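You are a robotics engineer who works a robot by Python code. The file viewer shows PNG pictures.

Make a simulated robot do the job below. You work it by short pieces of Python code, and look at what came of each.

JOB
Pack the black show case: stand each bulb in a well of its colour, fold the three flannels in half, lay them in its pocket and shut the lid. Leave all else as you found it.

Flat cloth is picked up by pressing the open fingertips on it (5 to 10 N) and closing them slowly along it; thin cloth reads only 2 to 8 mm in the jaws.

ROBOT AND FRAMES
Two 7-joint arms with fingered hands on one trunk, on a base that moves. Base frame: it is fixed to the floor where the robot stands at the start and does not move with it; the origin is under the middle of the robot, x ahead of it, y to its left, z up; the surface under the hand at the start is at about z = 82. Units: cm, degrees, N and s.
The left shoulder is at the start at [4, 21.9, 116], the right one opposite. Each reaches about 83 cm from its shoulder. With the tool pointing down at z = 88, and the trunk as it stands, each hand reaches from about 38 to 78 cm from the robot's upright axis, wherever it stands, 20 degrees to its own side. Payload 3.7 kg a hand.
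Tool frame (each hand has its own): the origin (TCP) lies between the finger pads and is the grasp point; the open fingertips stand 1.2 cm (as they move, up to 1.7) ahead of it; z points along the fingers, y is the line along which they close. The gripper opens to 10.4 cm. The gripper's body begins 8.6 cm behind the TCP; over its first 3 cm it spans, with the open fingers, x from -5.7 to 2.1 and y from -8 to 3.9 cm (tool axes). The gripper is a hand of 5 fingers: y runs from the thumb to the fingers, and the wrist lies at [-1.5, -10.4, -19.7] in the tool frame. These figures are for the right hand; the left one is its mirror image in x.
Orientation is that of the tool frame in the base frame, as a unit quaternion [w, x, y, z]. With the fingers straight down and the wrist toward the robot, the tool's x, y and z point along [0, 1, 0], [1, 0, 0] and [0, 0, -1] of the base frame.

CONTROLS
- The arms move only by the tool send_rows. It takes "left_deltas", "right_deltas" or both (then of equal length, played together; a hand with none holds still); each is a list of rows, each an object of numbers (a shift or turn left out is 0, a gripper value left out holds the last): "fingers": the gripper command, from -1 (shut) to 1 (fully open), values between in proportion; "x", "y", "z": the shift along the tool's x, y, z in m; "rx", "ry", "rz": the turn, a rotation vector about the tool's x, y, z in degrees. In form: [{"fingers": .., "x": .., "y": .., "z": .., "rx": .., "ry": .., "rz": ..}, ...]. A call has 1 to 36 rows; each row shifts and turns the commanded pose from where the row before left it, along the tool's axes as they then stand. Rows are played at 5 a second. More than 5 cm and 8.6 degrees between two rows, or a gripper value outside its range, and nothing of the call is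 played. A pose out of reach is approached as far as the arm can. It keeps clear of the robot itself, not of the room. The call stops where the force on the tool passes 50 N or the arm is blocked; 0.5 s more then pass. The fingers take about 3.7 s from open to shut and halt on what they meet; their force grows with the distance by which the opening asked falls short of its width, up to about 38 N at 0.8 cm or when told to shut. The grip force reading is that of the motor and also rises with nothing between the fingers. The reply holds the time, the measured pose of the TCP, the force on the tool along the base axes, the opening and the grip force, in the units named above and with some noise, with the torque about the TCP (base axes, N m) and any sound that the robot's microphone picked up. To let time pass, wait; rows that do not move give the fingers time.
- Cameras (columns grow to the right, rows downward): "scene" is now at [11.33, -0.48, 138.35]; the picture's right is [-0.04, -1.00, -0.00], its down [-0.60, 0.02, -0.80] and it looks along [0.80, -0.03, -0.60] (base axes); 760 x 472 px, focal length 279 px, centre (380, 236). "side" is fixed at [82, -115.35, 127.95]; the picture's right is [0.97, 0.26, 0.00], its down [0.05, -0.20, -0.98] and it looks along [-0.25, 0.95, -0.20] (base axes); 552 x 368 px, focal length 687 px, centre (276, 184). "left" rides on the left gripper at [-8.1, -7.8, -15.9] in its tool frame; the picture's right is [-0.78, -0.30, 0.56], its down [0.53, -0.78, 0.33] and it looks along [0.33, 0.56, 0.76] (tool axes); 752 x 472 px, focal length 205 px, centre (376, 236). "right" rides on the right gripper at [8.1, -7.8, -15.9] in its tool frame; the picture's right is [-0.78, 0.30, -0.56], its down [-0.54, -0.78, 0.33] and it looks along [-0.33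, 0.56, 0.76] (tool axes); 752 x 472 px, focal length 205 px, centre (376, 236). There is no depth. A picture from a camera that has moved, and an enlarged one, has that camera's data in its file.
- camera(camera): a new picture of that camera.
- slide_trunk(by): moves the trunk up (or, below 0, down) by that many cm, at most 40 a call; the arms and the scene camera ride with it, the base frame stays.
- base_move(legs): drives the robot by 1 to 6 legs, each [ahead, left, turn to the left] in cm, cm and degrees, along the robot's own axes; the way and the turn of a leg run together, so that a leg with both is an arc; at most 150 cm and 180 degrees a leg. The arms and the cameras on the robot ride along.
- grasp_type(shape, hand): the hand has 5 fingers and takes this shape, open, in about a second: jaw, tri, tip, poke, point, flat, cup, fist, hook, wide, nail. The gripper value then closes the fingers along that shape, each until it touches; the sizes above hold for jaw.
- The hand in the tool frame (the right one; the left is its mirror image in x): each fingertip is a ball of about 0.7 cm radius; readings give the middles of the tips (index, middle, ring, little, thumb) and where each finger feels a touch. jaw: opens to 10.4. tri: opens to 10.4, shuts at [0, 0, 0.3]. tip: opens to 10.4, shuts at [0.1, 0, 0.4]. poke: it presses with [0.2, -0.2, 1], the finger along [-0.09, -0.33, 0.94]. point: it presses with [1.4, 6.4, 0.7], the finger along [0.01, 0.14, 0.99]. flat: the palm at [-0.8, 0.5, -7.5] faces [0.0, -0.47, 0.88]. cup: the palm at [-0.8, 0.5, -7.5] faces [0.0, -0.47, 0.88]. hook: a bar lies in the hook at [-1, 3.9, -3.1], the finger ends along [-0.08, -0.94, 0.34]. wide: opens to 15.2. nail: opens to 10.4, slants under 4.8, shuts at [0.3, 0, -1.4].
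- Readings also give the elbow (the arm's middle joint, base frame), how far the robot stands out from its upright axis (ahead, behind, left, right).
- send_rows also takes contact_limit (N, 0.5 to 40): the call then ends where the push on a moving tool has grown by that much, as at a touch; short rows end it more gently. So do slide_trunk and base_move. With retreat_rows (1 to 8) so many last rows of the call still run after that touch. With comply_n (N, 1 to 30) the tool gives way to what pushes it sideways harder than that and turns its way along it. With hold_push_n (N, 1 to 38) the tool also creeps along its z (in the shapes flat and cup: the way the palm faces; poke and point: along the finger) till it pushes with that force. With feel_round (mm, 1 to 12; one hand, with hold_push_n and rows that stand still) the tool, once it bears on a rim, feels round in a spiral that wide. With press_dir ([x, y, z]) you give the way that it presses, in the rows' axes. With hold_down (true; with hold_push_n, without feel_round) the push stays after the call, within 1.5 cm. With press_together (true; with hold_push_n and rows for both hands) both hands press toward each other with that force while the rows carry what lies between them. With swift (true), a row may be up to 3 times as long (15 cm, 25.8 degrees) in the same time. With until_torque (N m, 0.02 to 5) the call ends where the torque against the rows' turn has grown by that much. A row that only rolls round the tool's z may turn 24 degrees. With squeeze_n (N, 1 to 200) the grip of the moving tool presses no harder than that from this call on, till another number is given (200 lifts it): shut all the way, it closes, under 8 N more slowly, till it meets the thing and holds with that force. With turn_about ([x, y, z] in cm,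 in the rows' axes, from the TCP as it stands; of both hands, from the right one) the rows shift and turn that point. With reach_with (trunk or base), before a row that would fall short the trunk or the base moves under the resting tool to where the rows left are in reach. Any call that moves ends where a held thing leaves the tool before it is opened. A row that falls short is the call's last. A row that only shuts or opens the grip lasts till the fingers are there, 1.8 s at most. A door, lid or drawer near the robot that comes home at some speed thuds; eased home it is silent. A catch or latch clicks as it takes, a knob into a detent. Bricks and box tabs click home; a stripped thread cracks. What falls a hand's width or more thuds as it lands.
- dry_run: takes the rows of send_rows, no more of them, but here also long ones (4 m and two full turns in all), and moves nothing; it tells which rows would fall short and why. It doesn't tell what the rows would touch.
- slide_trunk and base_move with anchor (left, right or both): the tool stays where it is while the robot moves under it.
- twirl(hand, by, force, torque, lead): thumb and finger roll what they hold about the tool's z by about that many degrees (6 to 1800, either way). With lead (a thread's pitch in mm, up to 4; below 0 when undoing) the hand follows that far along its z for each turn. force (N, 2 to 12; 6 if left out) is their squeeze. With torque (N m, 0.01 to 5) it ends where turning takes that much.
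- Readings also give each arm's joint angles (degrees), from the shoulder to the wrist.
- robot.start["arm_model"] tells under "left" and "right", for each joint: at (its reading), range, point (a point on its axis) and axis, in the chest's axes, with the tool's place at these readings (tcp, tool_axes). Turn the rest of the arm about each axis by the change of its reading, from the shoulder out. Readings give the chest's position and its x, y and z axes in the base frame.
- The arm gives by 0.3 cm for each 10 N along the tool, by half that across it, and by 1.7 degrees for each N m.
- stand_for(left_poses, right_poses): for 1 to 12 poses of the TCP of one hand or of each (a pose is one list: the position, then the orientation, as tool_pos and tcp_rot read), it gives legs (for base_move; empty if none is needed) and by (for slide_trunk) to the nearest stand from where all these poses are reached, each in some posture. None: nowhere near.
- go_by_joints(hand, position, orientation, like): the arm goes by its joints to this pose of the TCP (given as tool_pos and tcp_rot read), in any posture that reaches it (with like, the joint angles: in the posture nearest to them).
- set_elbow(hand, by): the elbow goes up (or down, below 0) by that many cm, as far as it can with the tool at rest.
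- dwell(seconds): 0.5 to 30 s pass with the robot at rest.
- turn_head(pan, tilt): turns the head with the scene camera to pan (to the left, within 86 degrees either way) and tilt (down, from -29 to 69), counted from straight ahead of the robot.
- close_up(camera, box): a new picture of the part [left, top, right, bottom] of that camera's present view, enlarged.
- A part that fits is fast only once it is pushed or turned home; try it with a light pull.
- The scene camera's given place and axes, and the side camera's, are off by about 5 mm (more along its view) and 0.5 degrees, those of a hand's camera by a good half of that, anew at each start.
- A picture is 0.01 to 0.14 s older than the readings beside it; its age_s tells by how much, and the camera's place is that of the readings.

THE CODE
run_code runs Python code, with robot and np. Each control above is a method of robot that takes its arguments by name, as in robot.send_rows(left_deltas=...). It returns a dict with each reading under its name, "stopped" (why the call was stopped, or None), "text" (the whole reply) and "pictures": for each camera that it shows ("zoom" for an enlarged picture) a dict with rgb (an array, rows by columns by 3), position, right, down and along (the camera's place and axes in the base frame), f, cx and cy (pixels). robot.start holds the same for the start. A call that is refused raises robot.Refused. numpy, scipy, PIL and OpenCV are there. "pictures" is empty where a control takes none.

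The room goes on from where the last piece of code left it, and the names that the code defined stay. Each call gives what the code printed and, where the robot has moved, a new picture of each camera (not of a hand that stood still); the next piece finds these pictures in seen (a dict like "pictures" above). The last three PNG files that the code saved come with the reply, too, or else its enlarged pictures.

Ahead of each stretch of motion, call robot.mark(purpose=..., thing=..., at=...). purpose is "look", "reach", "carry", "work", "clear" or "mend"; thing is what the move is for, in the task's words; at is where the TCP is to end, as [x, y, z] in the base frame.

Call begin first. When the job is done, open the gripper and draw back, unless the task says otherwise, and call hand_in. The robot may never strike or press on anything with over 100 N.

Request:
begin()

```text
The code runs in /workdir/runs/start0.
time: 0.0
left_tool_pos: [59.45, 12.36, 110.65]
left_tcp_rot: [0.002, 0.706, 0.708, -0.001]
left_force: [0.0, 0.0, 0.0]
left_torque: [0.0, 0.0, 0.0]
left_opening: 10.37
left_finger_force: 0.0
left_shape: jaw
left_fingertips: [[-0.65, 5.76, 0.33], [1.12, 5.92, 0.36], [2.76, 5.99, 0.0], [4.29, 5.74, -1.86], [0.06, -5.92, 0.26]]
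left_joint angles: [91.7, 28.0, -64.8, 85.3, 58.7, -93.1, 49.7]
left_elbow: [32.8, 35.19, 117.69]
right_tool_pos: [47.4, -35.92, 112.55]
right_tcp_rot: [0.001, 0.705, 0.709, 0.002]
right_force: [0.0, 0.0, 0.0]
right_torque: [0.0, 0.0, 0.0]
right_opening: 10.37
right_finger_force: 0.1
right_shape: jaw
right_fingertips: [[0.55, 5.86, 0.3], [-0.99, 5.92, 0.44], [-2.87, 5.97, -0.06], [-4.3, 5.59, -1.86], [-0.03, -5.86, 0.22]]
right_joint angles: [73.5, 65.3, -35.3, 106.9, -107.9, 98.7, -150.2]
right_elbow: [18.21, -50.2, 113.51]
trunk travel left (down, up): [-39.7, 7.4]
robot x, y, heading: [-0.03, 0.03, 0.1]
stands out: [67.0, 34.0, 43.0, 58.0]
chest position: [0.27, -0.15, 115.96]
chest axes: [[1.0, 0.0, -0.0024], [0.0, 1.0, 0.0011], [0.0024, -0.0011, 1.0]]
head pan, tilt: [-2.1, 36.6]
at 0 s; pictures: scene, right, left, side
```

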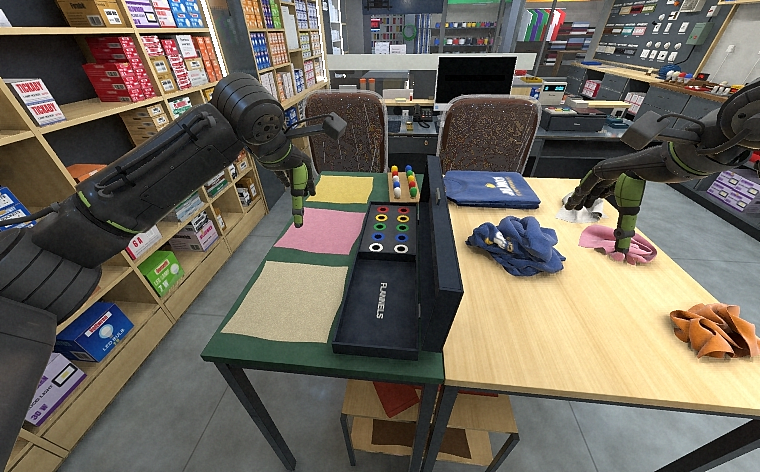

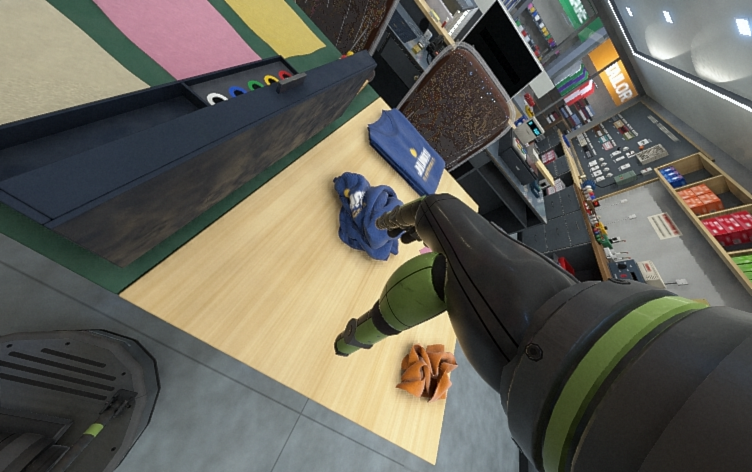

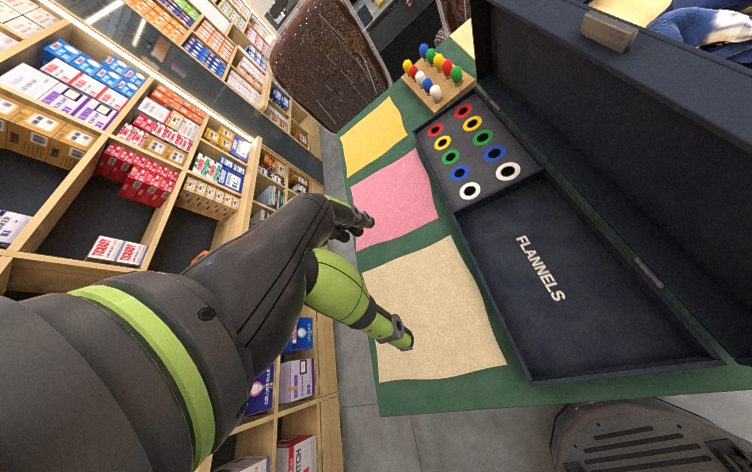

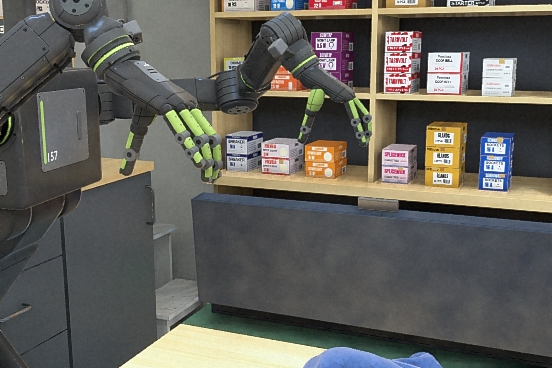

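```python
print(robot.start.keys())
for k,v in robot.start['pictures'].items():
    print(k,{a:(b if a!='rgb' else b.shape) for a,b in v.items()})
print(robot.start['arm_model'])
r=robot.close_up(camera='scene',box=[340,150,470,270])
r=robot.close_up(camera='left',box=[380,30,540,210])
r=robot.close_up(camera='scene',box=[190,150,480,390])
```

```text
dict_keys(['stopped', 'text', 'time', 'left_tool_pos', 'left_tcp_rot', 'left_force', 'left_torque', 'left_opening', 'left_finger_force', 'left_shape', 'left_fingertips', 'left_joint angles', 'left_elbow', 'right_tool_pos', 'right_tcp_rot', 'right_force', 'right_torque', 'right_opening', 'right_finger_force', 'right_shape', 'right_fingertips', 'right_joint angles', 'right_elbow', 'trunk travel left (down, up)', 'robot x, y, heading', 'stands out', 'chest position', 'chest axes', 'head pan, tilt', 'pictures', 'arm_model'])
scene {'position': array([ 11.33,  -0.48, 138.35]), 'right': array([-0.0365, -0.9993, -0.001 ]), 'down': array([-0.5978,  0.0227, -0.8013]), 'along': array([ 0.8008, -0.0287, -0.5982]), 'f': 279.1, 'cx': 380.0, 'cy': 236.0, 'age_s': 0.044, 'rgb': (472, 760, 3)}
right {'position': array([ 39.4 , -27.81, 128.38]), 'right': array([ 0.2978, -0.7747,  0.5578]), 'down': array([-0.7725, -0.5389, -0.336 ]), 'along': array([ 0.5609, -0.3308, -0.7589]), 'f': 205.1, 'cx': 376.0, 'cy': 236.0, 'age_s': 0.037, 'rgb': (472, 752, 3)}
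left {'position': array([ 51.73,   4.23, 126.64]), 'right': array([-0.2935, -0.7798, -0.553 ]), 'down': array([-0.777 ,  0.5315, -0.3372]), 'along': array([ 0.5569,  0.3307, -0.762 ]), 'f': 205.1, 'cx': 376.0, 'cy': 236.0, 'age_s': 0.025, 'rgb': (472, 752, 3)}
side {'position': array([  82.  , -115.35,  127.95]), 'right': array([0.9665, 0.2567, 0.    ]), 'down': array([ 0.0518, -0.195 , -0.9794]), 'along': array([-0.2514,  0.9466, -0.2017]), 'f': 686.7, 'cx': 276.0, 'cy': 184.0, 'age_s': 0.041, 'rgb': (368, 552, 3)}
{'left': {'at': [91.66, 28.01, -64.79, 85.33, 58.74, -93.1, 49.71], 'range': [[-66.0, 170.0], [-23.0, 147.0], [-147.0, 147.0], [2.0, 144.0], [-164.0, 164.0], [-115.0, 115.0], [-172.0, 172.0]], 'point': [[3.72, 15.19, 0.05], [3.72, 22.04, 0.04], [12.12, 26.51, 0.3], [32.54, 35.34, 1.79], [38.74, 29.31, 5.9], [48.33, 14.23, 14.67], [51.67, 14.2, 10.3]], 'axis': [[0.0, -1.0, 0.0011], [-0.0314, 0.0011, 0.9995], [-0.8825, -0.4696, -0.0272], [0.2283, -0.377, -0.8976], [-0.4817, 0.7575, -0.4406], [-0.6048, -0.6512, -0.4584], [-0.6072, 0.0047, 0.7945]], 'slides': [False, False, False, False, False, False, False], 'tcp': [58.91, 12.6, -4.97], 'tool_axes': [[-0.0019, 1.0, -0.0073], [1.0, 0.0019, 0.0068], [0.0068, -0.0073, -1.0]]}, 'right': {'at': [73.51, 65.25, -35.28, 106.85, -107.91, 98.73, -150.21], 'range': [[-66.0, 170.0], [-23.0, 147.0], [-147.0, 147.0], [2.0, 144.0], [-164.0, 164.0], [-115.0, 115.0], [-172.0, 172.0]], 'point': [[3.72, -14.93, 0.08], [3.72, -21.79, 0.09], [7.54, -30.43, -1.02], [17.93, -50.11, -2.34], [24.61, -47.07, 3.82], [36.26, -37.21, 16.6], [39.61, -37.19, 12.23]], 'axis': [[0.0, -1.0, 0.0011], [-0.2816, -0.0011, -0.9595], [0.4017, -0.9083, -0.1169], [-0.5488, -0.3409, 0.7633], [0.5852, 0.4953, 0.642], [-0.3992, 0.8651, -0.3036], [0.6087, 0.0025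, -0.7934]], 'slides': [False, False, False, False, False, False, False], 'tcp': [46.86, -35.67, -3.04], 'tool_axes': [[-0.0059, 1.0, -0.0013], [0.9999, 0.0059, 0.0087], [0.0087, -0.0013, -1.0]]}}
at 0 s; pictures: 002_zoom.png, 003_zoom.png, 004_zoom.png
```

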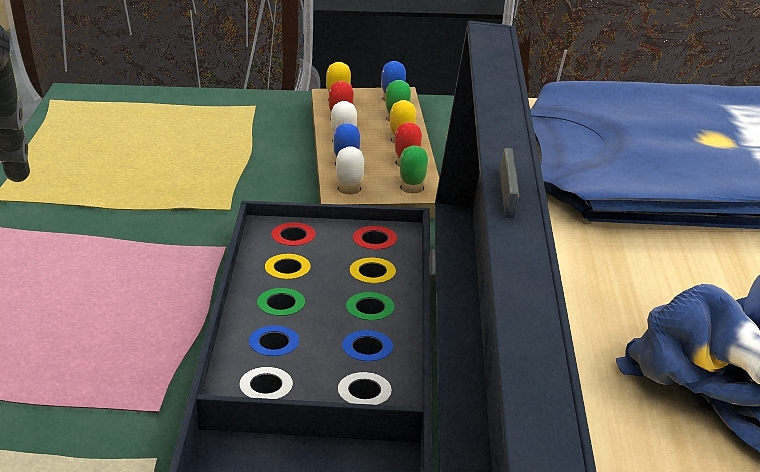

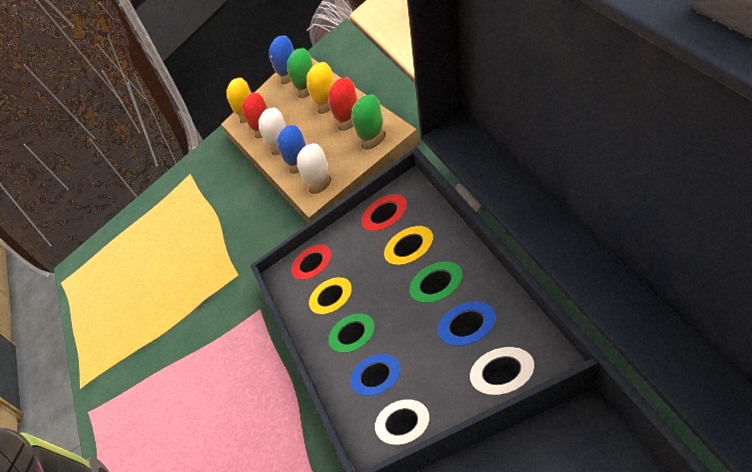

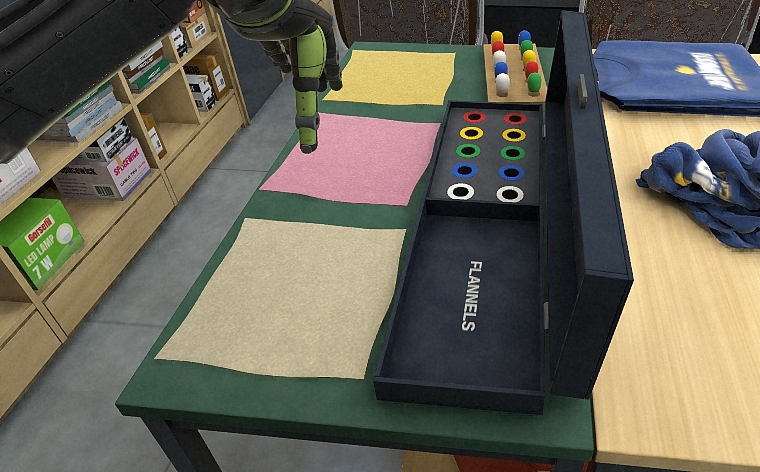

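```python
import cv2
from PIL import Image
from scipy.spatial.transform import Rotation as Rot
np.set_printoptions(precision=2,suppress=True,linewidth=150)
def ray(p,u,v):
    d=np.array(p['along'])+np.array(p['right'])*(u-p['cx'])/p['f']+np.array(p['down'])*(v-p['cy'])/p['f']
    return np.array(p['position'],float),d/np.linalg.norm(d)
def onz(p,u,v,z):
    o,d=ray(p,u,v); return o+d*(z-o[2])/d[2]
def proj(p,X):
    q=np.array(X,float)-p['position']; w=q@p['along']
    return np.array([p['cx']+p['f']*(q@p['right'])/w,p['cy']+p['f']*(q@p['down'])/w])
def tri(*obs):
    A=np.zeros((3,3));b=np.zeros(3);rs=[]
    for p,u,v in obs:
        o,d=ray(p,u,v);M=np.eye(3)-np.outer(d,d);A+=M;b+=M@o;rs.append((o,M))
    X=np.linalg.solve(A,b)
    return X,[round(float(np.linalg.norm(M@(X-o))),2) for o,M in rs]
def zoom(c,box): return robot.close_up(camera=c,box=box)['pictures']['zoom']
def save(p,name):
    Image.fromarray(np.asarray(p['rgb'] if isinstance(p,dict) else p).astype(np.uint8)).save(name)
S0=robot.start['pictures']
zs=zoom('scene',[340,150,470,270]); zl=zoom('left',[380,30,540,210])
print({a:b for a,b in zs.items() if a!='rgb'})
ws=[(293,234),(374,237),(287,266),(372,270),(281,301),(370,305),(273,340),(367,345),(266,383),(364,388)]
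wl=[(311,261),(384,212),(330,295),(408,245),(351,332),(436,281),(375,374),(466,323),(402,422),(502,370)]
for a,b in zip(ws,wl): print(tri((zs,*a),(zl,*b)))
print('bulbs')
bs=[(338,75),(341,95),(343,115),(347,139),(350,165),(393,75),(398,95),(403,116),(408,139),(414,165)]
bl=[(238,94),(254,110),(272,126),(291,144),(313,164),(281,54),(300,68),(320,83),(342,100),(368,118)]
for a,b in zip(bs,bl): print(tri((zs,*a),(zl,*b)))
print('case far-left top',tri((zs,242,202),(zl,252,266)))
print('rack front left',tri((zs,321,203),(zl,309,217)))
print('yellow',tri((zs,255,105),(zl,191,175)),tri((zs,51,100),(zl,62,284)),tri((zs,231,209),(zl,238,275)))
s=S0['scene'];l=S0['left']
print('beige',tri((s,222,332),(l,380,382)),tri((s,327,342),(l,506,365)),tri((s,348,266),(l,451,236)))
print('case near',tri((s,332,343),(l,529,382)),tri((s,418,351),(l,723,361)))
z1=zoom('scene',[380,150,480,250]);z2=zoom('scene',[380,250,500,380]);z3=zoom('right',[0,0,400,300])
```

```text
{'position': array([ 11.33,  -0.48, 138.35]), 'right': array([-0.04, -1.  , -0.  ]), 'down': array([-0.6 ,  0.02, -0.8 ]), 'along': array([ 0.8 , -0.03, -0.6 ]), 'f': 1097.9, 'cx': 281.7, 'cy': 338.3, 'age_s': 0.044}
(array([102.04,  -5.21,  83.4 ]), [0.46, 0.46])
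(array([ 99.73, -12.69,  84.36]), [0.45, 0.45])
(array([96.07, -4.36, 83.57]), [0.41, 0.41])
(array([ 94.31, -11.95,  84.17]), [0.42, 0.42])
(array([90.35, -3.59, 83.61]), [0.38, 0.38])
(array([ 88.51, -11.17,  84.36]), [0.41, 0.41])
(array([84.38, -2.73, 83.82]), [0.39, 0.39])
(array([ 82.99, -10.37,  84.2 ]), [0.39, 0.39])
(array([78.52, -1.95, 83.94]), [0.32, 0.32])
(array([77.15, -9.56, 84.42]), [0.39, 0.39])
bulbs
(array([132.83, -11.69,  86.44]), [0.46, 0.46])
(array([128.02, -11.66,  86.01]), [0.4, 0.4])
(array([121.2 , -11.32,  86.72]), [0.37, 0.37])
(array([116.91, -11.44,  85.98]), [0.38, 0.38])
(array([111.2 , -11.31,  85.94]), [0.42, 0.42])
(array([132.22, -18.04,  86.59]), [0.44, 0.44])
(array([126.93, -18.  ,  86.42]), [0.41, 0.41])
(array([121.75, -17.94,  86.26]), [0.38, 0.38])
(array([116.41, -17.81,  86.12]), [0.37, 0.37])
(array([110.74, -17.73,  86.07]), [0.41, 0.41])
case far-left top (array([106.87,  -0.32,  84.2 ]), [0.4, 0.4])
rack front left (array([108.49,  -8.24,  83.05]), [0.38, 0.38])
yellow (array([136.95,  -2.01,  80.78]), [0.4, 0.4]) (array([152.47,  26.13,  74.59]), [0.09, 0.09]) (array([113.55,   0.99,  79.5 ]), [0.29, 0.29])
beige (array([51.64, 35.24, 81.24]), [0.08, 0.08]) (array([47.73, 10.08, 81.78]), [0.07, 0.07]) (array([72.62,  6.59, 81.77]), [0.24, 0.24])
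case near (array([45.37,  8.22, 85.03]), [0.24, 0.24]) (array([42.74, -9.71, 85.53]), [0.4, 0.4])
at 0 s; pictures: 007_zoom.png, 008_zoom.png, 009_zoom.png
```

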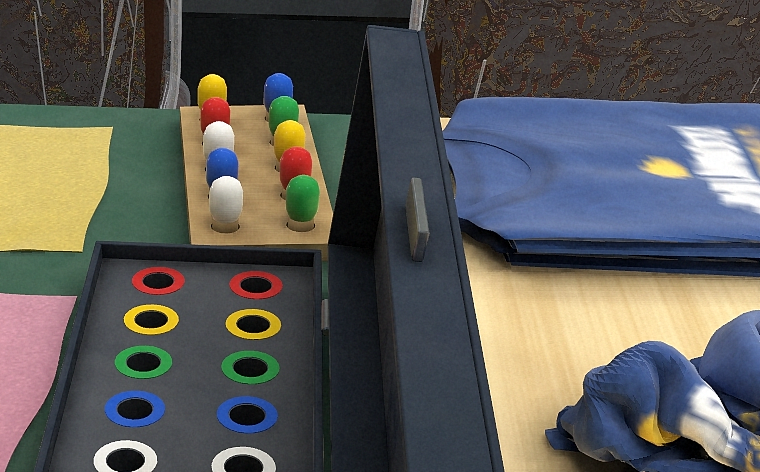

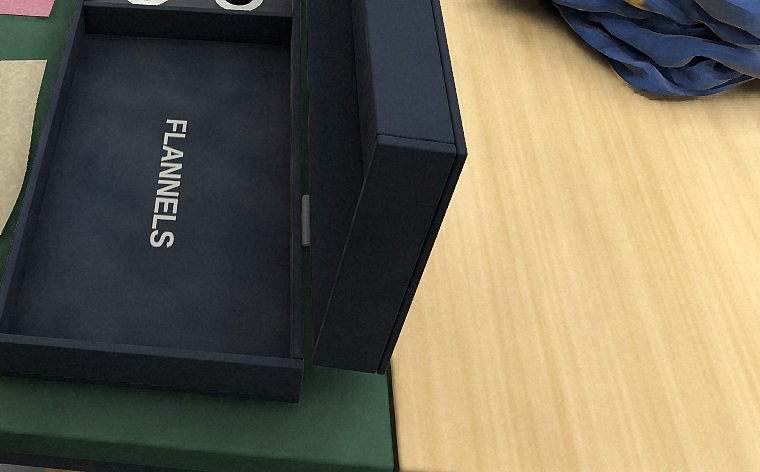

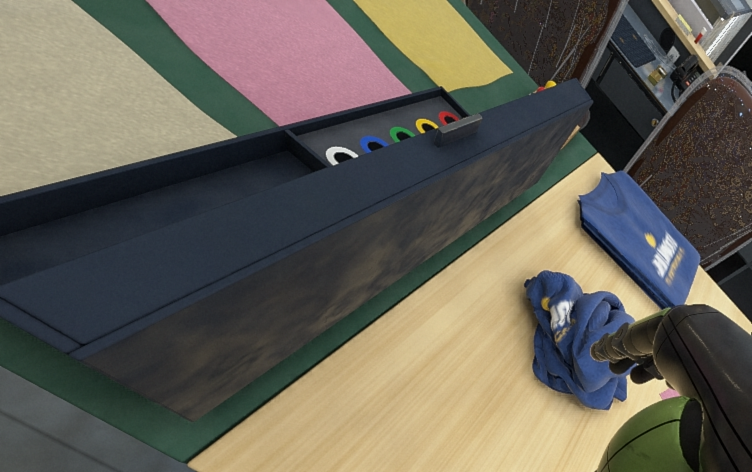

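```python
for n,(u,v) in dict(shelf0=(56,470),shelf1=(160,345),shelf2=(225,262),shelf3=(268,212),legNL=(293,470)).items(): print(n,onz(s,u,v,0))
for n,(u,v) in dict(tNL=(201,355),tNR=(444,378),tFL=(322,172),b1=(222,332),b2=(327,342),b3=(348,266),b4=(266,261),p1=(274,246),p2=(348,254),p3=(366,212),p4=(303,208),y1=(306,200),y2=(367,203),y3=(374,177),y4=(322,175)).items(): print(n,onz(s,u,v,82))
print(robot.start['text'])
z1=zoom('scene',[0,150,340,472]);z2=zoom('left',[250,100,450,472]);z3=zoom('side',[0,0,552,368])
```

```text
shelf0 [ 48.62 124.95   0.  ]
shelf1 [101.92 116.22   0.  ]
shelf2 [168.84 108.26   0.  ]
shelf3 [238.08  96.4    0.  ]
legNL [45.21 32.41  0.  ]
tNL [45.49 36.83 82.  ]
tNR [ 38.68 -14.27  82.  ]
tFL [139.94  23.16  82.  ]
b1 [51.07 34.68 82.  ]
b2 [47.59 10.12 82.  ]
b3 [72.33  6.79 82.  ]
b4 [75.47 31.63 82.  ]
p1 [82.67 31.15 82.  ]
p2 [77.8   7.09 82.  ]
p3 [102.26   1.59  82.  ]
p4 [106.15  26.17  82.  ]
y1 [112.46  26.1   82.  ]
y2 [109.07   1.22  82.  ]
y3 [133.28  -2.06  82.  ]
y4 [136.47  22.71  82.  ]
time: 0.0
left_tool_pos: [59.45, 12.36, 110.65]
left_tcp_rot: [0.002, 0.706, 0.708, -0.001]
left_force: [0.0, 0.0, 0.0]
left_torque: [0.0, 0.0, 0.0]
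left_opening: 10.37
left_finger_force: 0.0
left_shape: jaw
left_fingertips: [[-0.65, 5.76, 0.33], [1.12, 5.92, 0.36], [2.76, 5.99, 0.0], [4.29, 5.74, -1.86], [0.06, -5.92, 0.26]]
left_joint angles: [91.7, 28.0, -64.8, 85.3, 58.7, -93.1, 49.7]
left_elbow: [32.8, 35.19, 117.69]
right_tool_pos: [47.4, -35.92, 112.55]
right_tcp_rot: [0.001, 0.705, 0.709, 0.002]
right_force: [0.0, 0.0, 0.0]
right_torque: [0.0, 0.0, 0.0]
right_opening: 10.37
right_finger_force: 0.1
right_shape: jaw
right_fingertips: [[0.55, 5.86, 0.3], [-0.99, 5.92, 0.44], [-2.87, 5.97, -0.06], [-4.3, 5.59, -1.86], [-0.03, -5.86, 0.22]]
right_joint angles: [73.5, 65.3, -35.3, 106.9, -107.9, 98.7, -150.2]
right_elbow: [18.21, -50.2, 113.51]
trunk travel left (down, up): [-39.7, 7.4]
robot x, y, heading: [-0.03, 0.03, 0.1]
stands out: [67.0, 34.0, 43.0, 58.0]
chest position: [0.27, -0.15, 115.96]
chest axes: [[1.0, 0.0, -0.0024], [0.0, 1.0, 0.0011], [0.0024, -0.0011, 1.0]]
head pan, tilt: [-2.1, 36.6]
at 0 s; pictures: 010_zoom.png, 011_zoom.png, 012_zoom.png
```

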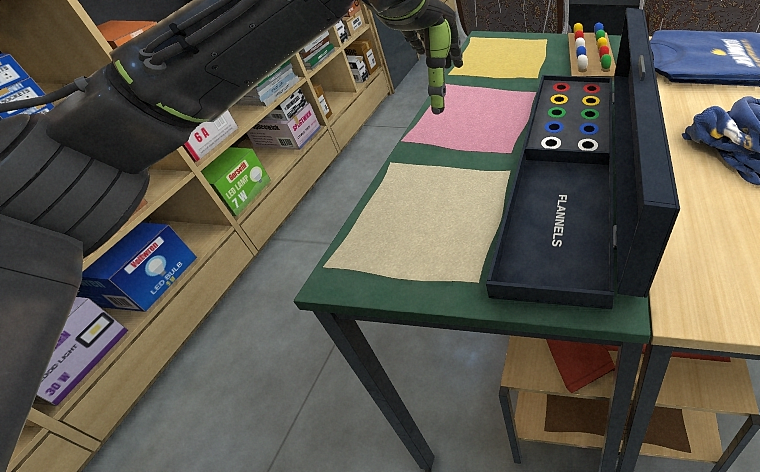

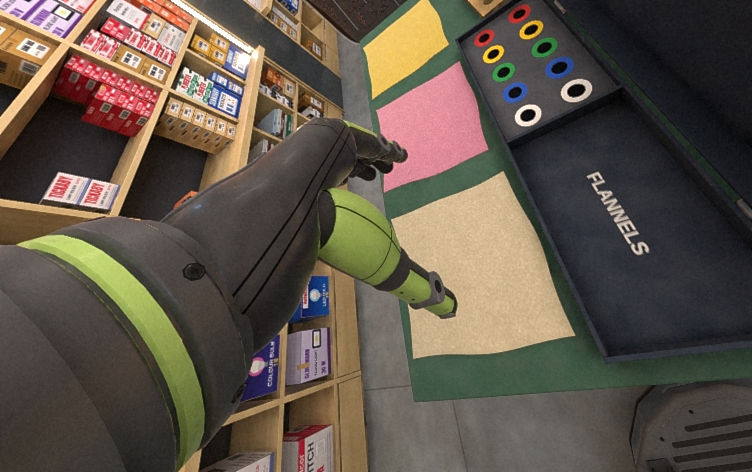

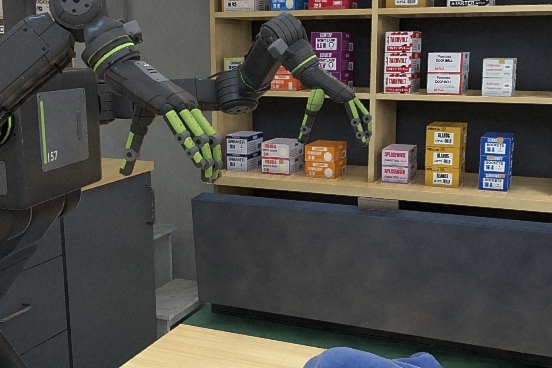

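```python
robot.mark(purpose='look',thing='the way to the front of the show case',at=[59.45,12.36,110.65])
r=robot.turn_head(pan=65,tilt=42)
print(r['text'])
```

```text
time: 1.8
left_tool_pos: [59.47, 12.35, 110.64]
left_tcp_rot: [0.001, 0.706, 0.708, -0.001]
left_force: [0.1, 0.1, -0.1]
left_torque: [-0.01, 0.01, -0.01]
left_opening: 10.37
left_finger_force: 0.0
left_shape: jaw
left_fingertips: [[-0.65, 5.76, 0.33], [1.12, 5.92, 0.36], [2.76, 5.99, 0.0], [4.29, 5.74, -1.86], [0.06, -5.92, 0.26]]
left_joint angles: [91.7, 27.9, -64.8, 85.2, 58.7, -93.1, 49.6]
left_elbow: [32.8, 35.19, 117.69]
right_tool_pos: [47.38, -35.91, 112.58]
right_tcp_rot: [0.001, 0.705, 0.709, 0.002]
right_force: [-0.1, 0.1, 0.0]
right_torque: [-0.01, -0.01, -0.01]
right_opening: 10.37
right_finger_force: 0.0
right_shape: jaw
right_fingertips: [[0.55, 5.86, 0.3], [-0.99, 5.92, 0.44], [-2.87, 5.97, -0.06], [-4.3, 5.59, -1.86], [-0.03, -5.86, 0.22]]
right_joint angles: [73.6, 65.2, -35.3, 106.8, -107.9, 98.8, -150.2]
right_elbow: [18.21, -50.2, 113.51]
trunk travel left (down, up): [-39.7, 7.4]
robot x, y, heading: [-0.03, 0.03, 0.1]
stands out: [67.0, 34.0, 43.0, 58.0]
chest position: [0.26, -0.14, 115.96]
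chest axes: [[1.0, 0.0, -0.0024], [0.0, 1.0, 0.0011], [0.0024, -0.0011, 1.0]]
head pan, tilt: [65.0, 42.1]
at 2 s; pictures: scene, side
```

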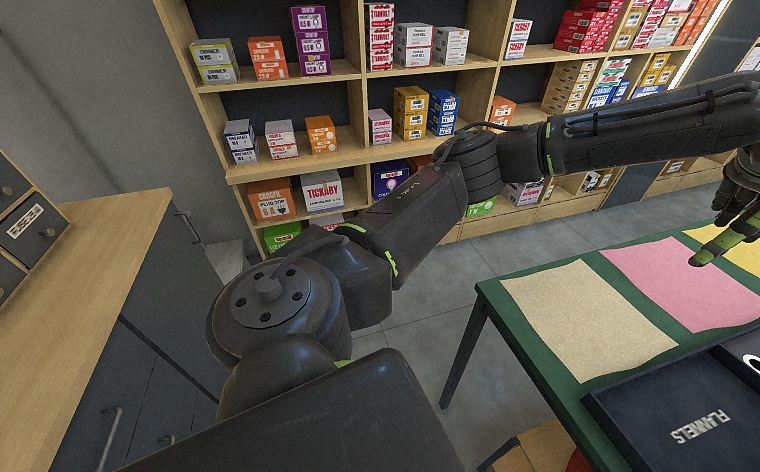

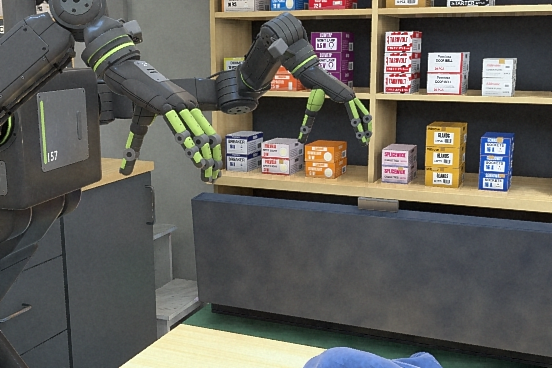

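```python
s2=seen['scene'];sd=S0['side']
print({a:b for a,b in s2.items() if a!='rgb'})
print('counter corner',tri((s2,170,187),(sd,153,161)))
for z in (88,90,92,95): print(z,onz(s2,170,187,z),onz(s2,40,470,z),onz(s2,120,310,z))
print('table corner',tri((s2,476,283),(s,201,355)),onz(s2,476,283,82),'leg',onz(s2,444,408,0))
print('shelf',onz(s2,460,240,0),onz(s2,600,209,0),onz(s2,700,183,0))
print('stool',tri((s2,243,240),(sd,176,227)))
print('cab bottom',onz(s2,218,400,0),onz(s2,215,440,0))
print('shelf board',tri((s2,225,180),(sd,219,180)))
for pt in [(160,380),(140,345),(160,410),(130,455),(60,333)]:
    print(pt,[onz(S0['right'],*pt,z) for z in (0,15,25,35)])
for pt in [(556,420),(570,403),(680,400),(550,460)]:
    print(pt,[onz(S0['left'],*pt,z) for z in (0,15,25,35)])
z1=zoom('scene',[0,150,340,472]);z2=zoom('right',[0,300,220,472]);z3=zoom('left',[500,340,752,472])
```

```text
{'position': array([  5.97,   7.67, 137.54]), 'right': array([ 0.91, -0.42, -0.  ]), 'down': array([-0.28, -0.61, -0.74]), 'along': array([ 0.31,  0.67, -0.67]), 'f': 279.1, 'cx': 380.0, 'cy': 236.0, 'age_s': 0.024}
counter corner (array([-25.14, 113.38,  85.55]), [0.34, 0.34])
88 [-23.51 108.85  88.  ] [-33.64  33.8   88.  ] [-28.87  59.62  88.  ]
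90 [-22.32 104.76  90.  ] [-32.04  32.74  90.  ] [-27.46  57.53  90.  ]
92 [-21.13 100.68  92.  ] [-30.45  31.69  92.  ] [-26.05  55.43  92.  ]
95 [-19.34  94.55  95.  ] [-28.05  30.1   95.  ] [-23.94  52.28  95.  ]
table corner (array([45.71, 37.04, 82.16]), [0.33, 0.33]) [46.16 37.41 82.  ] leg [47.97 32.42  0.  ]
shelf [120.6  117.46   0.  ] [247.56  99.17   0.  ] [369.38  86.37   0.  ]
stool (array([-9.3 , 98.11, 66.09]), [1.28, 1.28])
cab bottom [-41.51  77.71   0.  ] [-43.09  62.2    0.  ]
shelf board (array([ -9.63, 136.69,  73.63]), [1.54, 1.54])
(160, 380) [array([ 15.46, -19.15,   0.  ]), array([ 18.25, -20.16,  15.  ]), array([ 20.12, -20.84,  25.  ]), array([ 21.98, -21.51,  35.  ])]
(140, 345) [array([23.77, -5.52,  0.  ]), array([25.59, -8.12, 15.  ]), array([26.81, -9.86, 25.  ]), array([ 28.03, -11.6 ,  35.  ])]
(160, 410) [array([  7.29, -25.62,   0.  ]), array([ 11.04, -25.87,  15.  ]), array([ 13.54, -26.04,  25.  ]), array([ 16.04, -26.21,  35.  ])]
(130, 455) [array([ -5.23, -26.16,   0.  ]), array([ -0.02, -26.35,  15.  ]), array([  3.46, -26.48,  25.  ]), array([  6.94, -26.61,  35.  ])]
(60, 333) [array([20.38, 16.1 ,  0.  ]), array([22.6 , 10.97, 15.  ]), array([24.09,  7.55, 25.  ]), array([25.57,  4.13, 35.  ])]
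(556, 420) [array([19.23, 14.29,  0.  ]), array([23.08, 13.1 , 15.  ]), array([25.65, 12.31, 25.  ]), array([28.21, 11.51, 35.  ])]
(570, 403) [array([23.04,  6.33,  0.  ]), array([26.43,  6.08, 15.  ]), array([28.7 ,  5.92, 25.  ]), array([30.97,  5.75, 35.  ])]
(680, 400) [array([ 17.57, -23.14,   0.  ]), array([ 21.61, -19.9 ,  15.  ]), array([ 24.31, -17.74,  25.  ]), array([ 27.01, -15.58,  35.  ])]
(550, 460) [array([ 8.92, 23.99,  0.  ]), array([13.99, 21.65, 15.  ]), array([17.37, 20.09, 25.  ]), array([20.75, 18.53, 35.  ])]
at 2 s; pictures: 015_zoom.png, 016_zoom.png, 017_zoom.png
```

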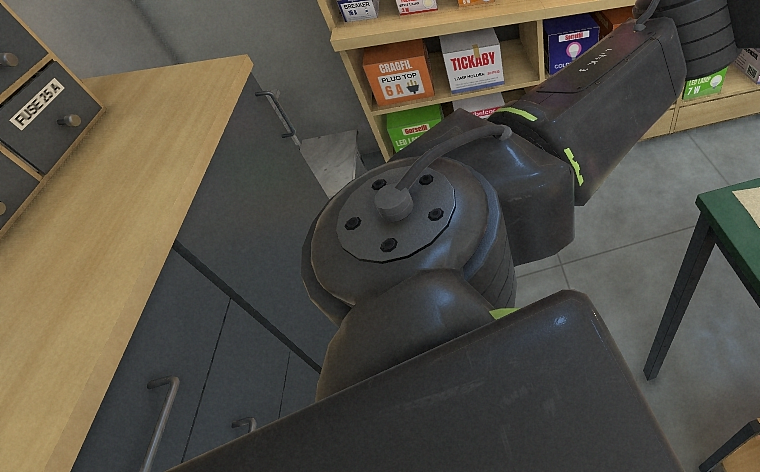

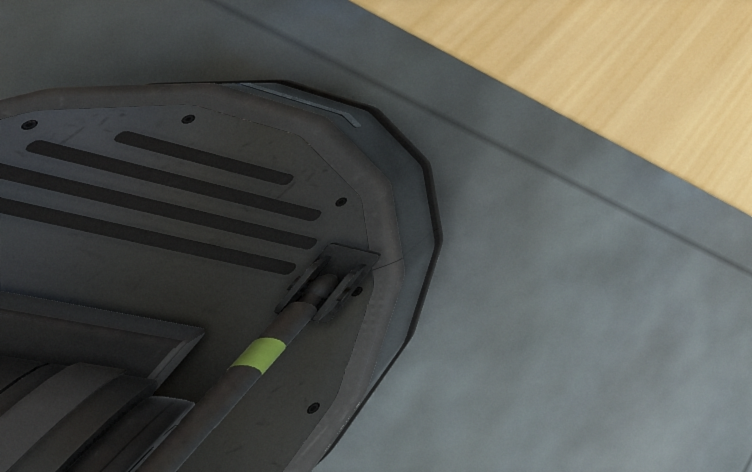

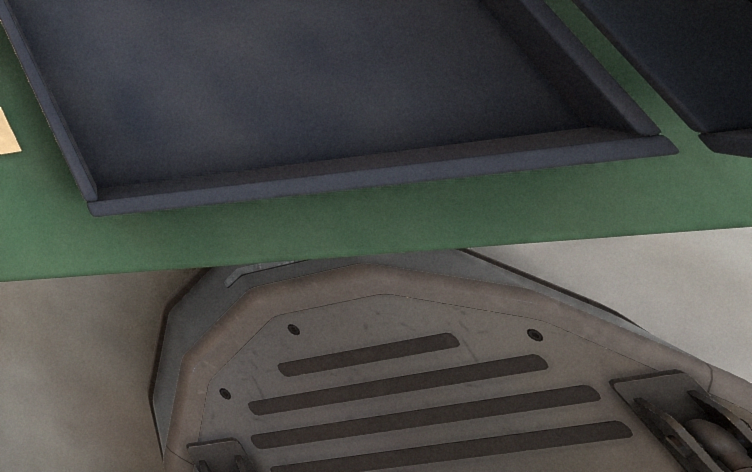

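```python
TH=np.radians(-8.2)
RT=np.array([[np.cos(TH),-np.sin(TH),0],[np.sin(TH),np.cos(TH),0],[0,0,1]])  # table(u,v,z)->base
def uv(X): return RT.T@np.array(X,float)
def xy(U): return RT@np.array(U,float)
for n,X in dict(stool=tri((s2,243,240),(sd,199,283)),stool2=tri((s2,206,246),(sd,176,227)),lidtopnear=tri((z2 if False else s,439,287),(sd,191,200)),lid2=tri((s,463,291),(sd,193,206))).items(): print(n,uv(X[0]),X[1])
AM=robot.start['arm_model']
def fk(side,q):
    m=AM[side];R=np.eye(3);t=np.zeros(3);pts=[]
    for i in range(7):
        a=np.array(m['axis'][i],float);a/=np.linalg.norm(a);p=np.array(m['point'][i],float)
        pts.append(R@p+t)
        Ri=Rot.from_rotvec(a*np.radians(q[i]-m['at'][i])).as_matrix()
        t=R@(p-Ri@p)+t;R=R@Ri
    return R@np.array(m['tcp'])+t,R@np.array(m['tool_axes']).T,pts
from scipy.optimize import least_squares
def ik(side,P,Rm,q0,w=0.002):
    rg=np.array(AM[side]['range']);lo=rg[:,0]+3;hi=rg[:,1]-3
    def f(q):
        p,R,_=fk(side,q)
        return np.r_[p-P,20*Rot.from_matrix(R@Rm.T).as_rotvec(),w*(q-q0)]
    r=least_squares(f,np.clip(q0,lo+.01,hi-.01),bounds=(lo,hi))
    return r.x,np.linalg.norm(r.fun[:6])
RD=np.array([[0,1,0],[1,0,0],[0,0,-1.]])
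def ori_r(yaw=0,tilt=0,roll=0):
    # robot-frame tool orientation: tilt>0 = fingers point forward; yaw>0 to the left
    return Rot.from_euler('z',yaw,degrees=True).as_matrix()@Rot.from_euler('y',-tilt,degrees=True).as_matrix()@Rot.from_euler('x',roll,degrees=True).as_matrix()@RD
q0=np.array(AM['left']['at'])
for u0,v0 in [(89,66),(89,70)]:
  for tilt in (0,15):
    print(u0,v0,tilt)
    for (u,v) in [(134,0),(111,-1.7),(102,1.6),(78,1.6),(78,9.4)]:
        P=np.array([v0-v,u-u0,88-116.])
        q,e=ik('left',P,ori_r(0,tilt),q0);print('  ',u,v,q.round(0),round(e,2),fk('left',q)[2][3]+[0,0,116])
print('low shelf',[uv(onz(s,342,413,z)) for z in (25,35,45)],[uv(onz(s,352,450,z)) for z in (5,15)])
```

```text
stool [-37.56 138.38  30.4 ] [2.76, 2.76]
stool2 [-36.88 109.25  59.45] [3.58, 3.58]
lidtopnear [ 42.7   -5.91 103.46] [1.59, 1.59]
lid2 [ 44.15  -9.53 102.74] [0.53, 0.53]
89 66 0
   134 0 [ 68.  44. -58.  45.  70. -54.  -4.] 0.0 [ 26.44  42.86 108.24]
   111 -1.7 [ 72.  30. -71.  63.  51. -60.  35.] 0.0 [ 30.87  36.35 107.76]
   102 1.6 [ 71.  25. -74.  73.  44. -67.  50.] 0.0 [ 31.88  33.82 107.17]
   78 1.6 [ 77. -17. -80.  31.  42. -63.  55.] 0.0 [ 32.8   10.71 109.98]
   78 9.4 [ 73.  -5. -82.  65.  36. -79.  72.] 0.0 [ 33.94  17.18 107.45]
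89 66 15
   134 0 [ 61.  55. -63.  62.  68. -33.   8.] 0.0 [ 21.62  46.83 107.36]
   111 -1.7 [ 66.  37. -72.  77.  32. -50.  52.] 0.0 [ 28.06  39.68 105.71]
   102 1.6 [ 66.  30. -75.  85.  24. -61.  64.] 0.0 [ 29.75  36.46 104.86]
   78 1.6 [ 73.  -9. -85.  52.  23. -65.  75.] 0.0 [ 33.47  15.1  107.24]
   78 9.4 [ 70.  -2. -87.  76.  18. -80.  83.] 0.0 [ 33.52  18.74 105.48]
89 70 0
   134 0 [ 79.  26. -52.   8.  72. -50. -26.] 0.29 [ 32.51  34.77 111.61]
   111 -1.7 [ 74.  21. -69.  43.  55. -55.  24.] 0.0 [ 33.09  31.69 108.66]
   102 1.6 [ 74.  19. -74.  58.  47. -62.  42.] 0.0 [ 33.3   30.41 107.95]
   78 1.6 [ 80. -20. -90.  20.  55. -53.  51.] 1.85 [ 32.44   9.3  111.23]
   78 9.4 [ 75. -10. -81.  51.  38. -72.  65.] 0.0 [ 33.74  14.82 108.5 ]
89 70 15
   134 0 [ 64.  44. -56.  45.  71. -35.  -6.] 0.0 [ 25.77  42.86 106.52]
   111 -1.7 [ 69.  31. -72.  63.  37. -45.  45.] 0.0 [ 30.29  36.53 106.3 ]
   102 1.6 [ 68.  25. -75.  73.  27. -56.  59.] 0.0 [ 31.25  33.93 105.5 ]
   78 1.6 [ 75. -17. -86.  31.  28. -53.  68.] 0.0 [ 32.57  10.92 108.67]
   78 9.4 [ 72.  -5. -86.  65.  20. -73.  79.] 0.0 [ 33.6   17.3  106.29]
low shelf [array([52.77, 19.72, 25.  ]), array([49.11, 18.08, 35.  ]), array([45.45, 16.45, 45.  ])] [array([47.56, 16.25,  5.  ]), array([44.84, 15.12, 15.  ])]
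at 2 s; pictures: none, as the robot has not moved
```

```python
ST=dict(r)
def upd(r):
    global ST
    ST=dict(r); return r
def base_uv():
    x,y,h=ST['robot x, y, heading'];p=uv([x,y,0]);return np.array([p[0],p[1],h-np.degrees(TH)])
def leg(a,b):
    th=np.radians(b[2]-a[2]);h=np.radians(a[2])
    d=np.array([[np.cos(h),np.sin(h)],[-np.sin(h),np.cos(h)]])@(np.array(b[:2])-np.array(a[:2]))
    if abs(th)>1e-4:
        V=np.array([[np.sin(th),-(1-np.cos(th))],[1-np.cos(th),np.sin(th)]])/th; d=np.linalg.solve(V,d)
    return [float(d[0]),float(d[1]),float(np.degrees(th))]
L=leg(base_uv(),[4,60,0]);print(L)
robot.mark(purpose='reach',thing='bulbs (drive to the front of the show case)',at=list(xy([101,7,110.6])))
r=upd(robot.base_move(legs=[L]));print(r['stopped'],base_uv(),r['stands out'])
```

```text
[8.370944287503969, 59.577482555306055, -8.299999999999999]
None [ 4.62 59.81 -0.9 ] [67.0, 34.0, 43.0, 58.0]
at 5 s; pictures: scene, right, left, side
```

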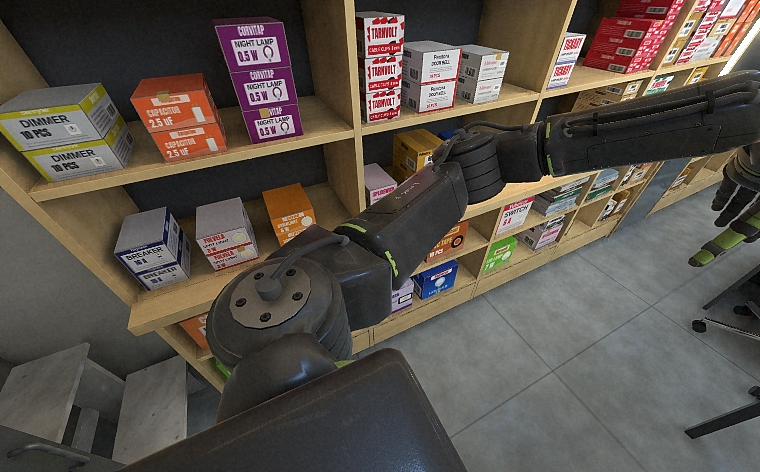

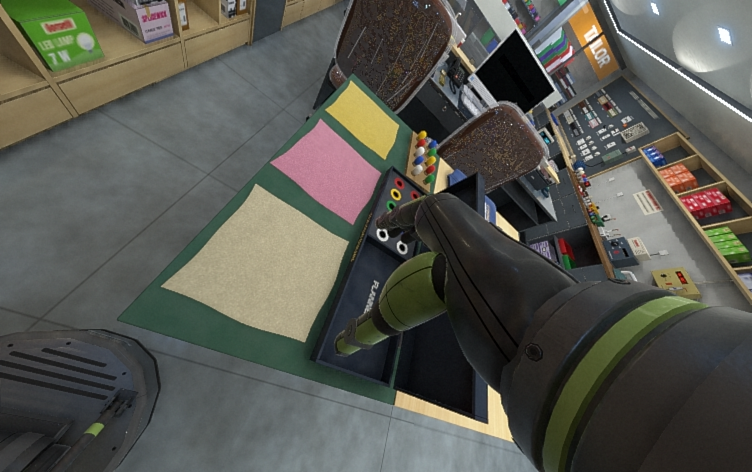

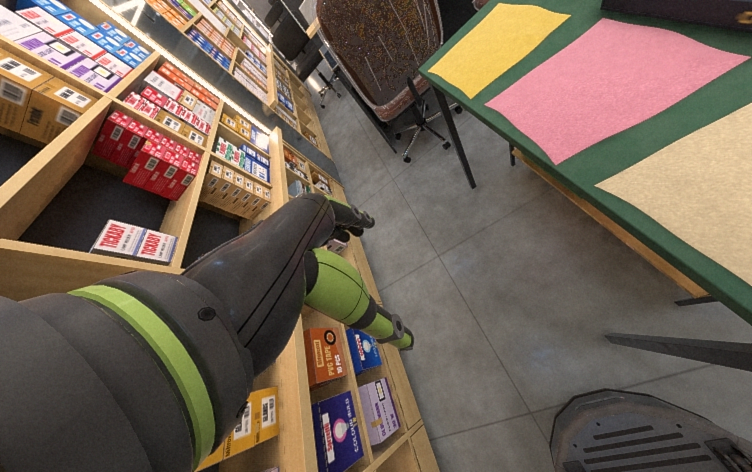

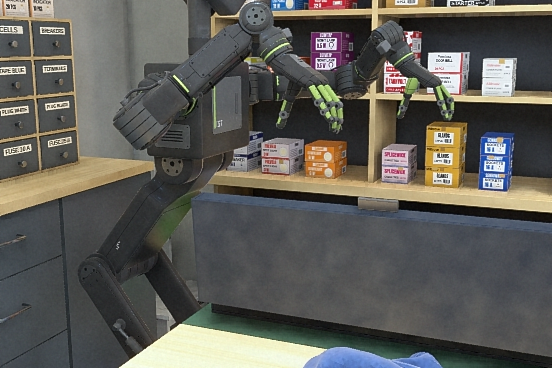

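```python
s3=seen['scene'];r3=seen['right'];l3=seen['left']
for n,X in dict(board=tri((s2,225,179),(s3,127,327)),board_side=tri((sd,218,181),(s3,127,327)),upper=tri((s2,196,91),(s3,30,193))).items(): print(n,uv(X[0]),X[1])
print(uv(onz(s3,400,335,0)),uv(onz(s3,600,238,0)),uv(onz(r3,0,148,0)),uv(onz(r3,240,55,0)))
print('chair',uv(onz(s3,698,330,0)),uv(onz(l3,407,162,0)),'leg',uv(onz(l3,473,187,0)),uv(onz(l3,606,338,0)))
```

```text
board [-27.71 124.69  77.76] [0.23, 0.23]
board_side [-27.01 127.26  75.88] [2.22, 2.22]
upper [-27.65 134.22 109.08] [0.37, 0.37]
[ 52.15 130.07   0.  ] [219.22 132.53   0.  ] [ 72.02 134.69   0.  ] [205.66 130.43   0.  ]
chair [196.48  62.96   0.  ] [194.82  64.98   0.  ] leg [136.9  40.1   0. ] [42.86 40.98  0.  ]
at 5 s; pictures: none, as the robot has not moved
```

```python
L=[leg(base_uv(),[58,79,-70]),leg([58,79,-70],[89,67,-90])];print(L)
r=upd(robot.base_move(legs=L));print(r['stopped'],base_uv(),r['stands out'])
r=upd(robot.turn_head(pan=10,tilt=48));print(r['text'])
```

```text
[[34.404699223523345, 49.542995276690924, -69.1], [17.288425548481328, 28.5901924714623, -20.0]]
None [ 88.79  66.87 -90.2 ] [67.0, 34.0, 43.0, 58.0]
time: 12.5
left_tool_pos: [100.89, -7.18, 110.65]
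left_tcp_rot: [0.001, 0.997, -0.072, -0.002]
left_force: [-0.1, 0.0, 0.3]
left_torque: [0.02, -0.01, 0.01]
left_opening: 10.37
left_finger_force: 0.0
left_shape: jaw
left_fingertips: [[-0.65, 5.76, 0.33], [1.12, 5.92, 0.36], [2.76, 5.99, 0.0], [4.29, 5.74, -1.86], [0.06, -5.92, 0.26]]
left_joint angles: [91.7, 27.9, -64.8, 85.2, 58.7, -93.1, 49.6]
left_elbow: [127.3, 15.81, 117.7]
right_tool_pos: [54.9, 11.79, 112.57]
right_tcp_rot: [0.002, 0.997, -0.071, 0.001]
right_force: [-0.3, 0.2, 0.0]
right_torque: [-0.03, -0.03, 0.01]
right_opening: 10.37
right_finger_force: 0.1
right_shape: jaw
right_fingertips: [[0.55, 5.86, 0.3], [-0.99, 5.92, 0.44], [-2.87, 5.97, -0.06], [-4.3, 5.59, -1.86], [-0.03, -5.86, 0.22]]
right_joint angles: [73.6, 65.2, -35.3, 106.8, -107.9, 98.8, -150.2]
right_elbow: [45.0, 42.8, 113.51]
trunk travel left (down, up): [-39.7, 7.4]
robot x, y, heading: [97.42, 53.52, -98.4]
stands out: [67.0, 34.0, 43.0, 58.0]
chest position: [97.18, 53.21, 115.95]
chest axes: [[-0.1459, -0.9893, -0.0024], [0.9893, -0.1459, 0.0011], [-0.0014, -0.0022, 1.0]]
head pan, tilt: [10.1, 48.0]
at 13 s; pictures: scene, right, left, side
```

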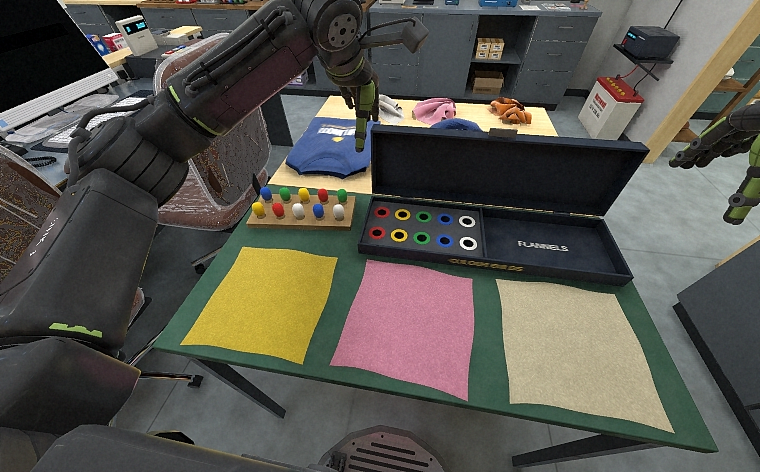

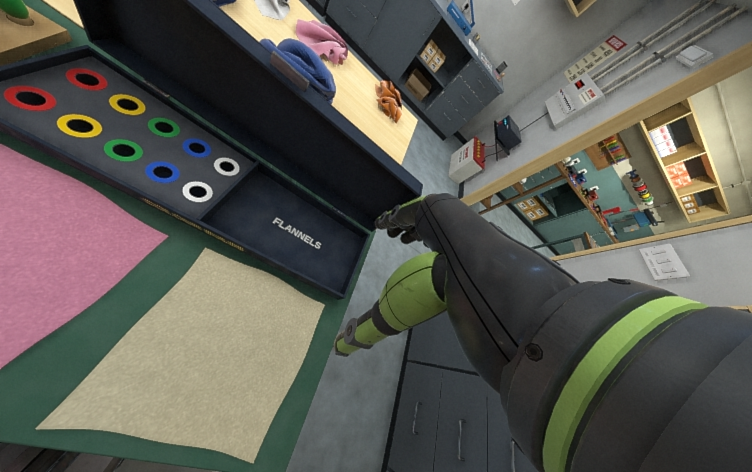

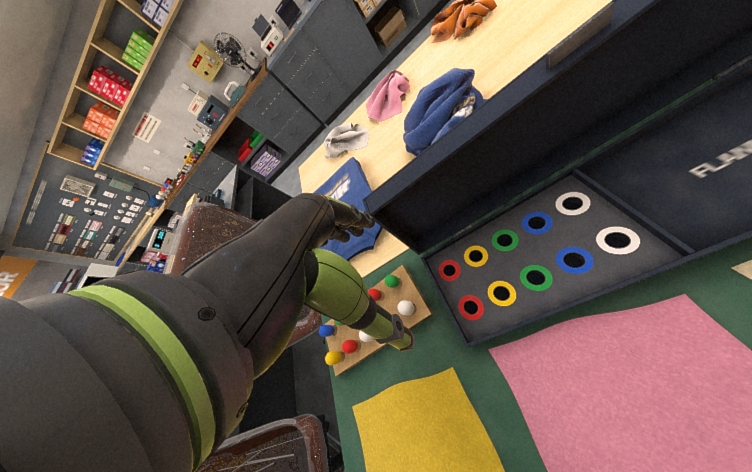

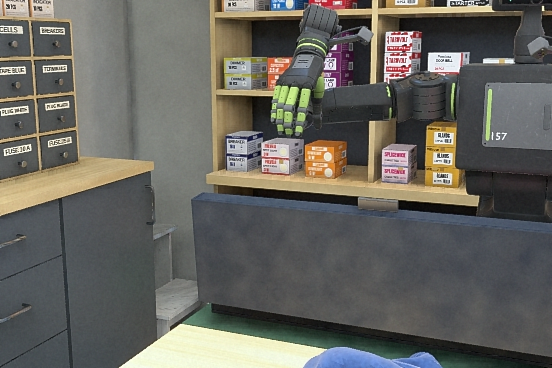

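```python
S4=dict(seen)
a1=zoom('scene',[235,160,365,240]);a2=zoom('left',[305,255,445,385]);a3=zoom('left',[415,170,665,340])
a4=zoom('scene',[355,185,495,275]);a5=zoom('right',[0,20,270,220])
save(a1,'a1.png');save(a2,'a2.png');save(a3,'a3.png')
```

```text
at 13 s; pictures: a1.png, a2.png, a3.png
```

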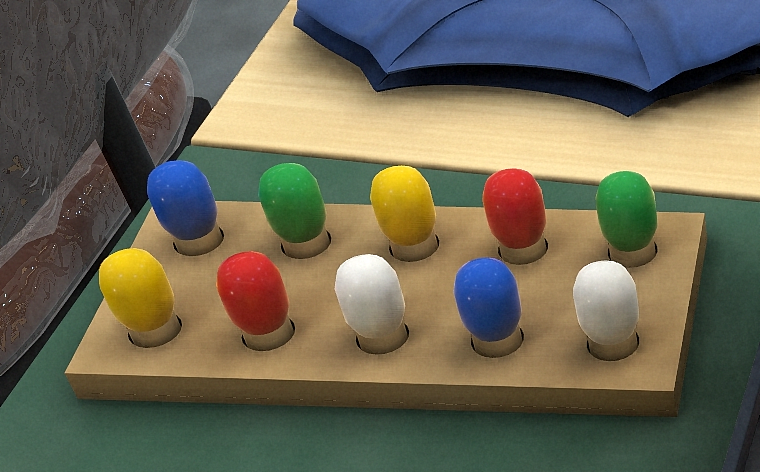

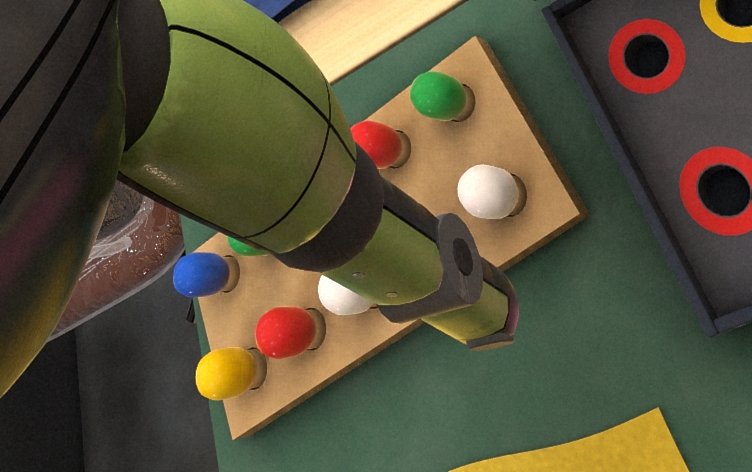

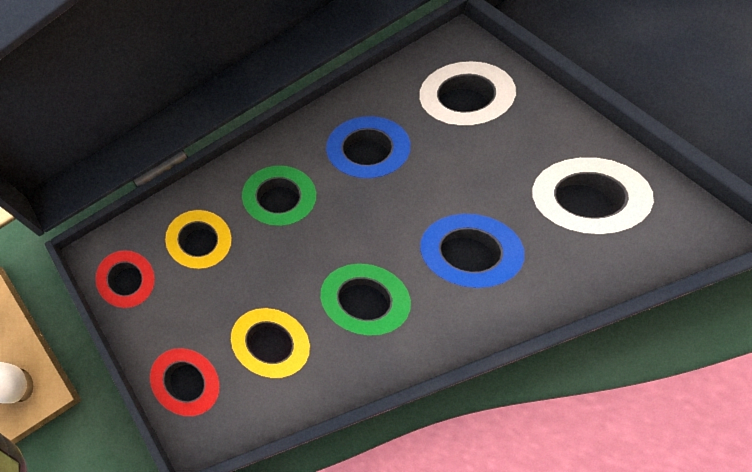

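```python
save(a4,'a4.png');save(a5,'a5.png')
def T(*o):
    X,e=tri(*o);return uv(X),e
print('white',T((a1,606,302),(a2,488,192)))
print('green',T((a1,627,211),(a2,438,96)))
print('yellowN',T((a1,137,290),(a2,225,373)))
print('redN',T((a1,253,293),(a2,284,332)))
print('blueF',T((a1,182,201),(a2,199,274)))
print('rack',T((a1,677,392),(a2,581,212)),T((a1,704,213),(a2,476,37)),T((a1,66,373),(a2,233,438)))
print('rack bottom',T((a1,677,415),(a2,588,217)))
```

```text
white (array([110.33,   4.69,  85.61]), [0.01, 0.01])
green (array([111.18,  -1.93,  85.4 ]), [0.03, 0.03])
yellowN (array([132.09,   7.39,  85.54]), [0.19, 0.19])
redN (array([126.7 ,   6.7 ,  85.55]), [0.16, 0.16])
blueF (array([133.11,   0.77,  85.34]), [0.26, 0.26])
rack (array([106.55,   7.3 ,  83.04]), [0.01, 0.01]) (array([108.24,  -5.22,  82.94]), [0.05, 0.05]) (array([134.86,  10.72,  82.93]), [0.17, 0.17])
rack bottom (array([106.67,   7.46,  81.68]), [0.03, 0.03])
at 13 s; pictures: a4.png, a5.png
```

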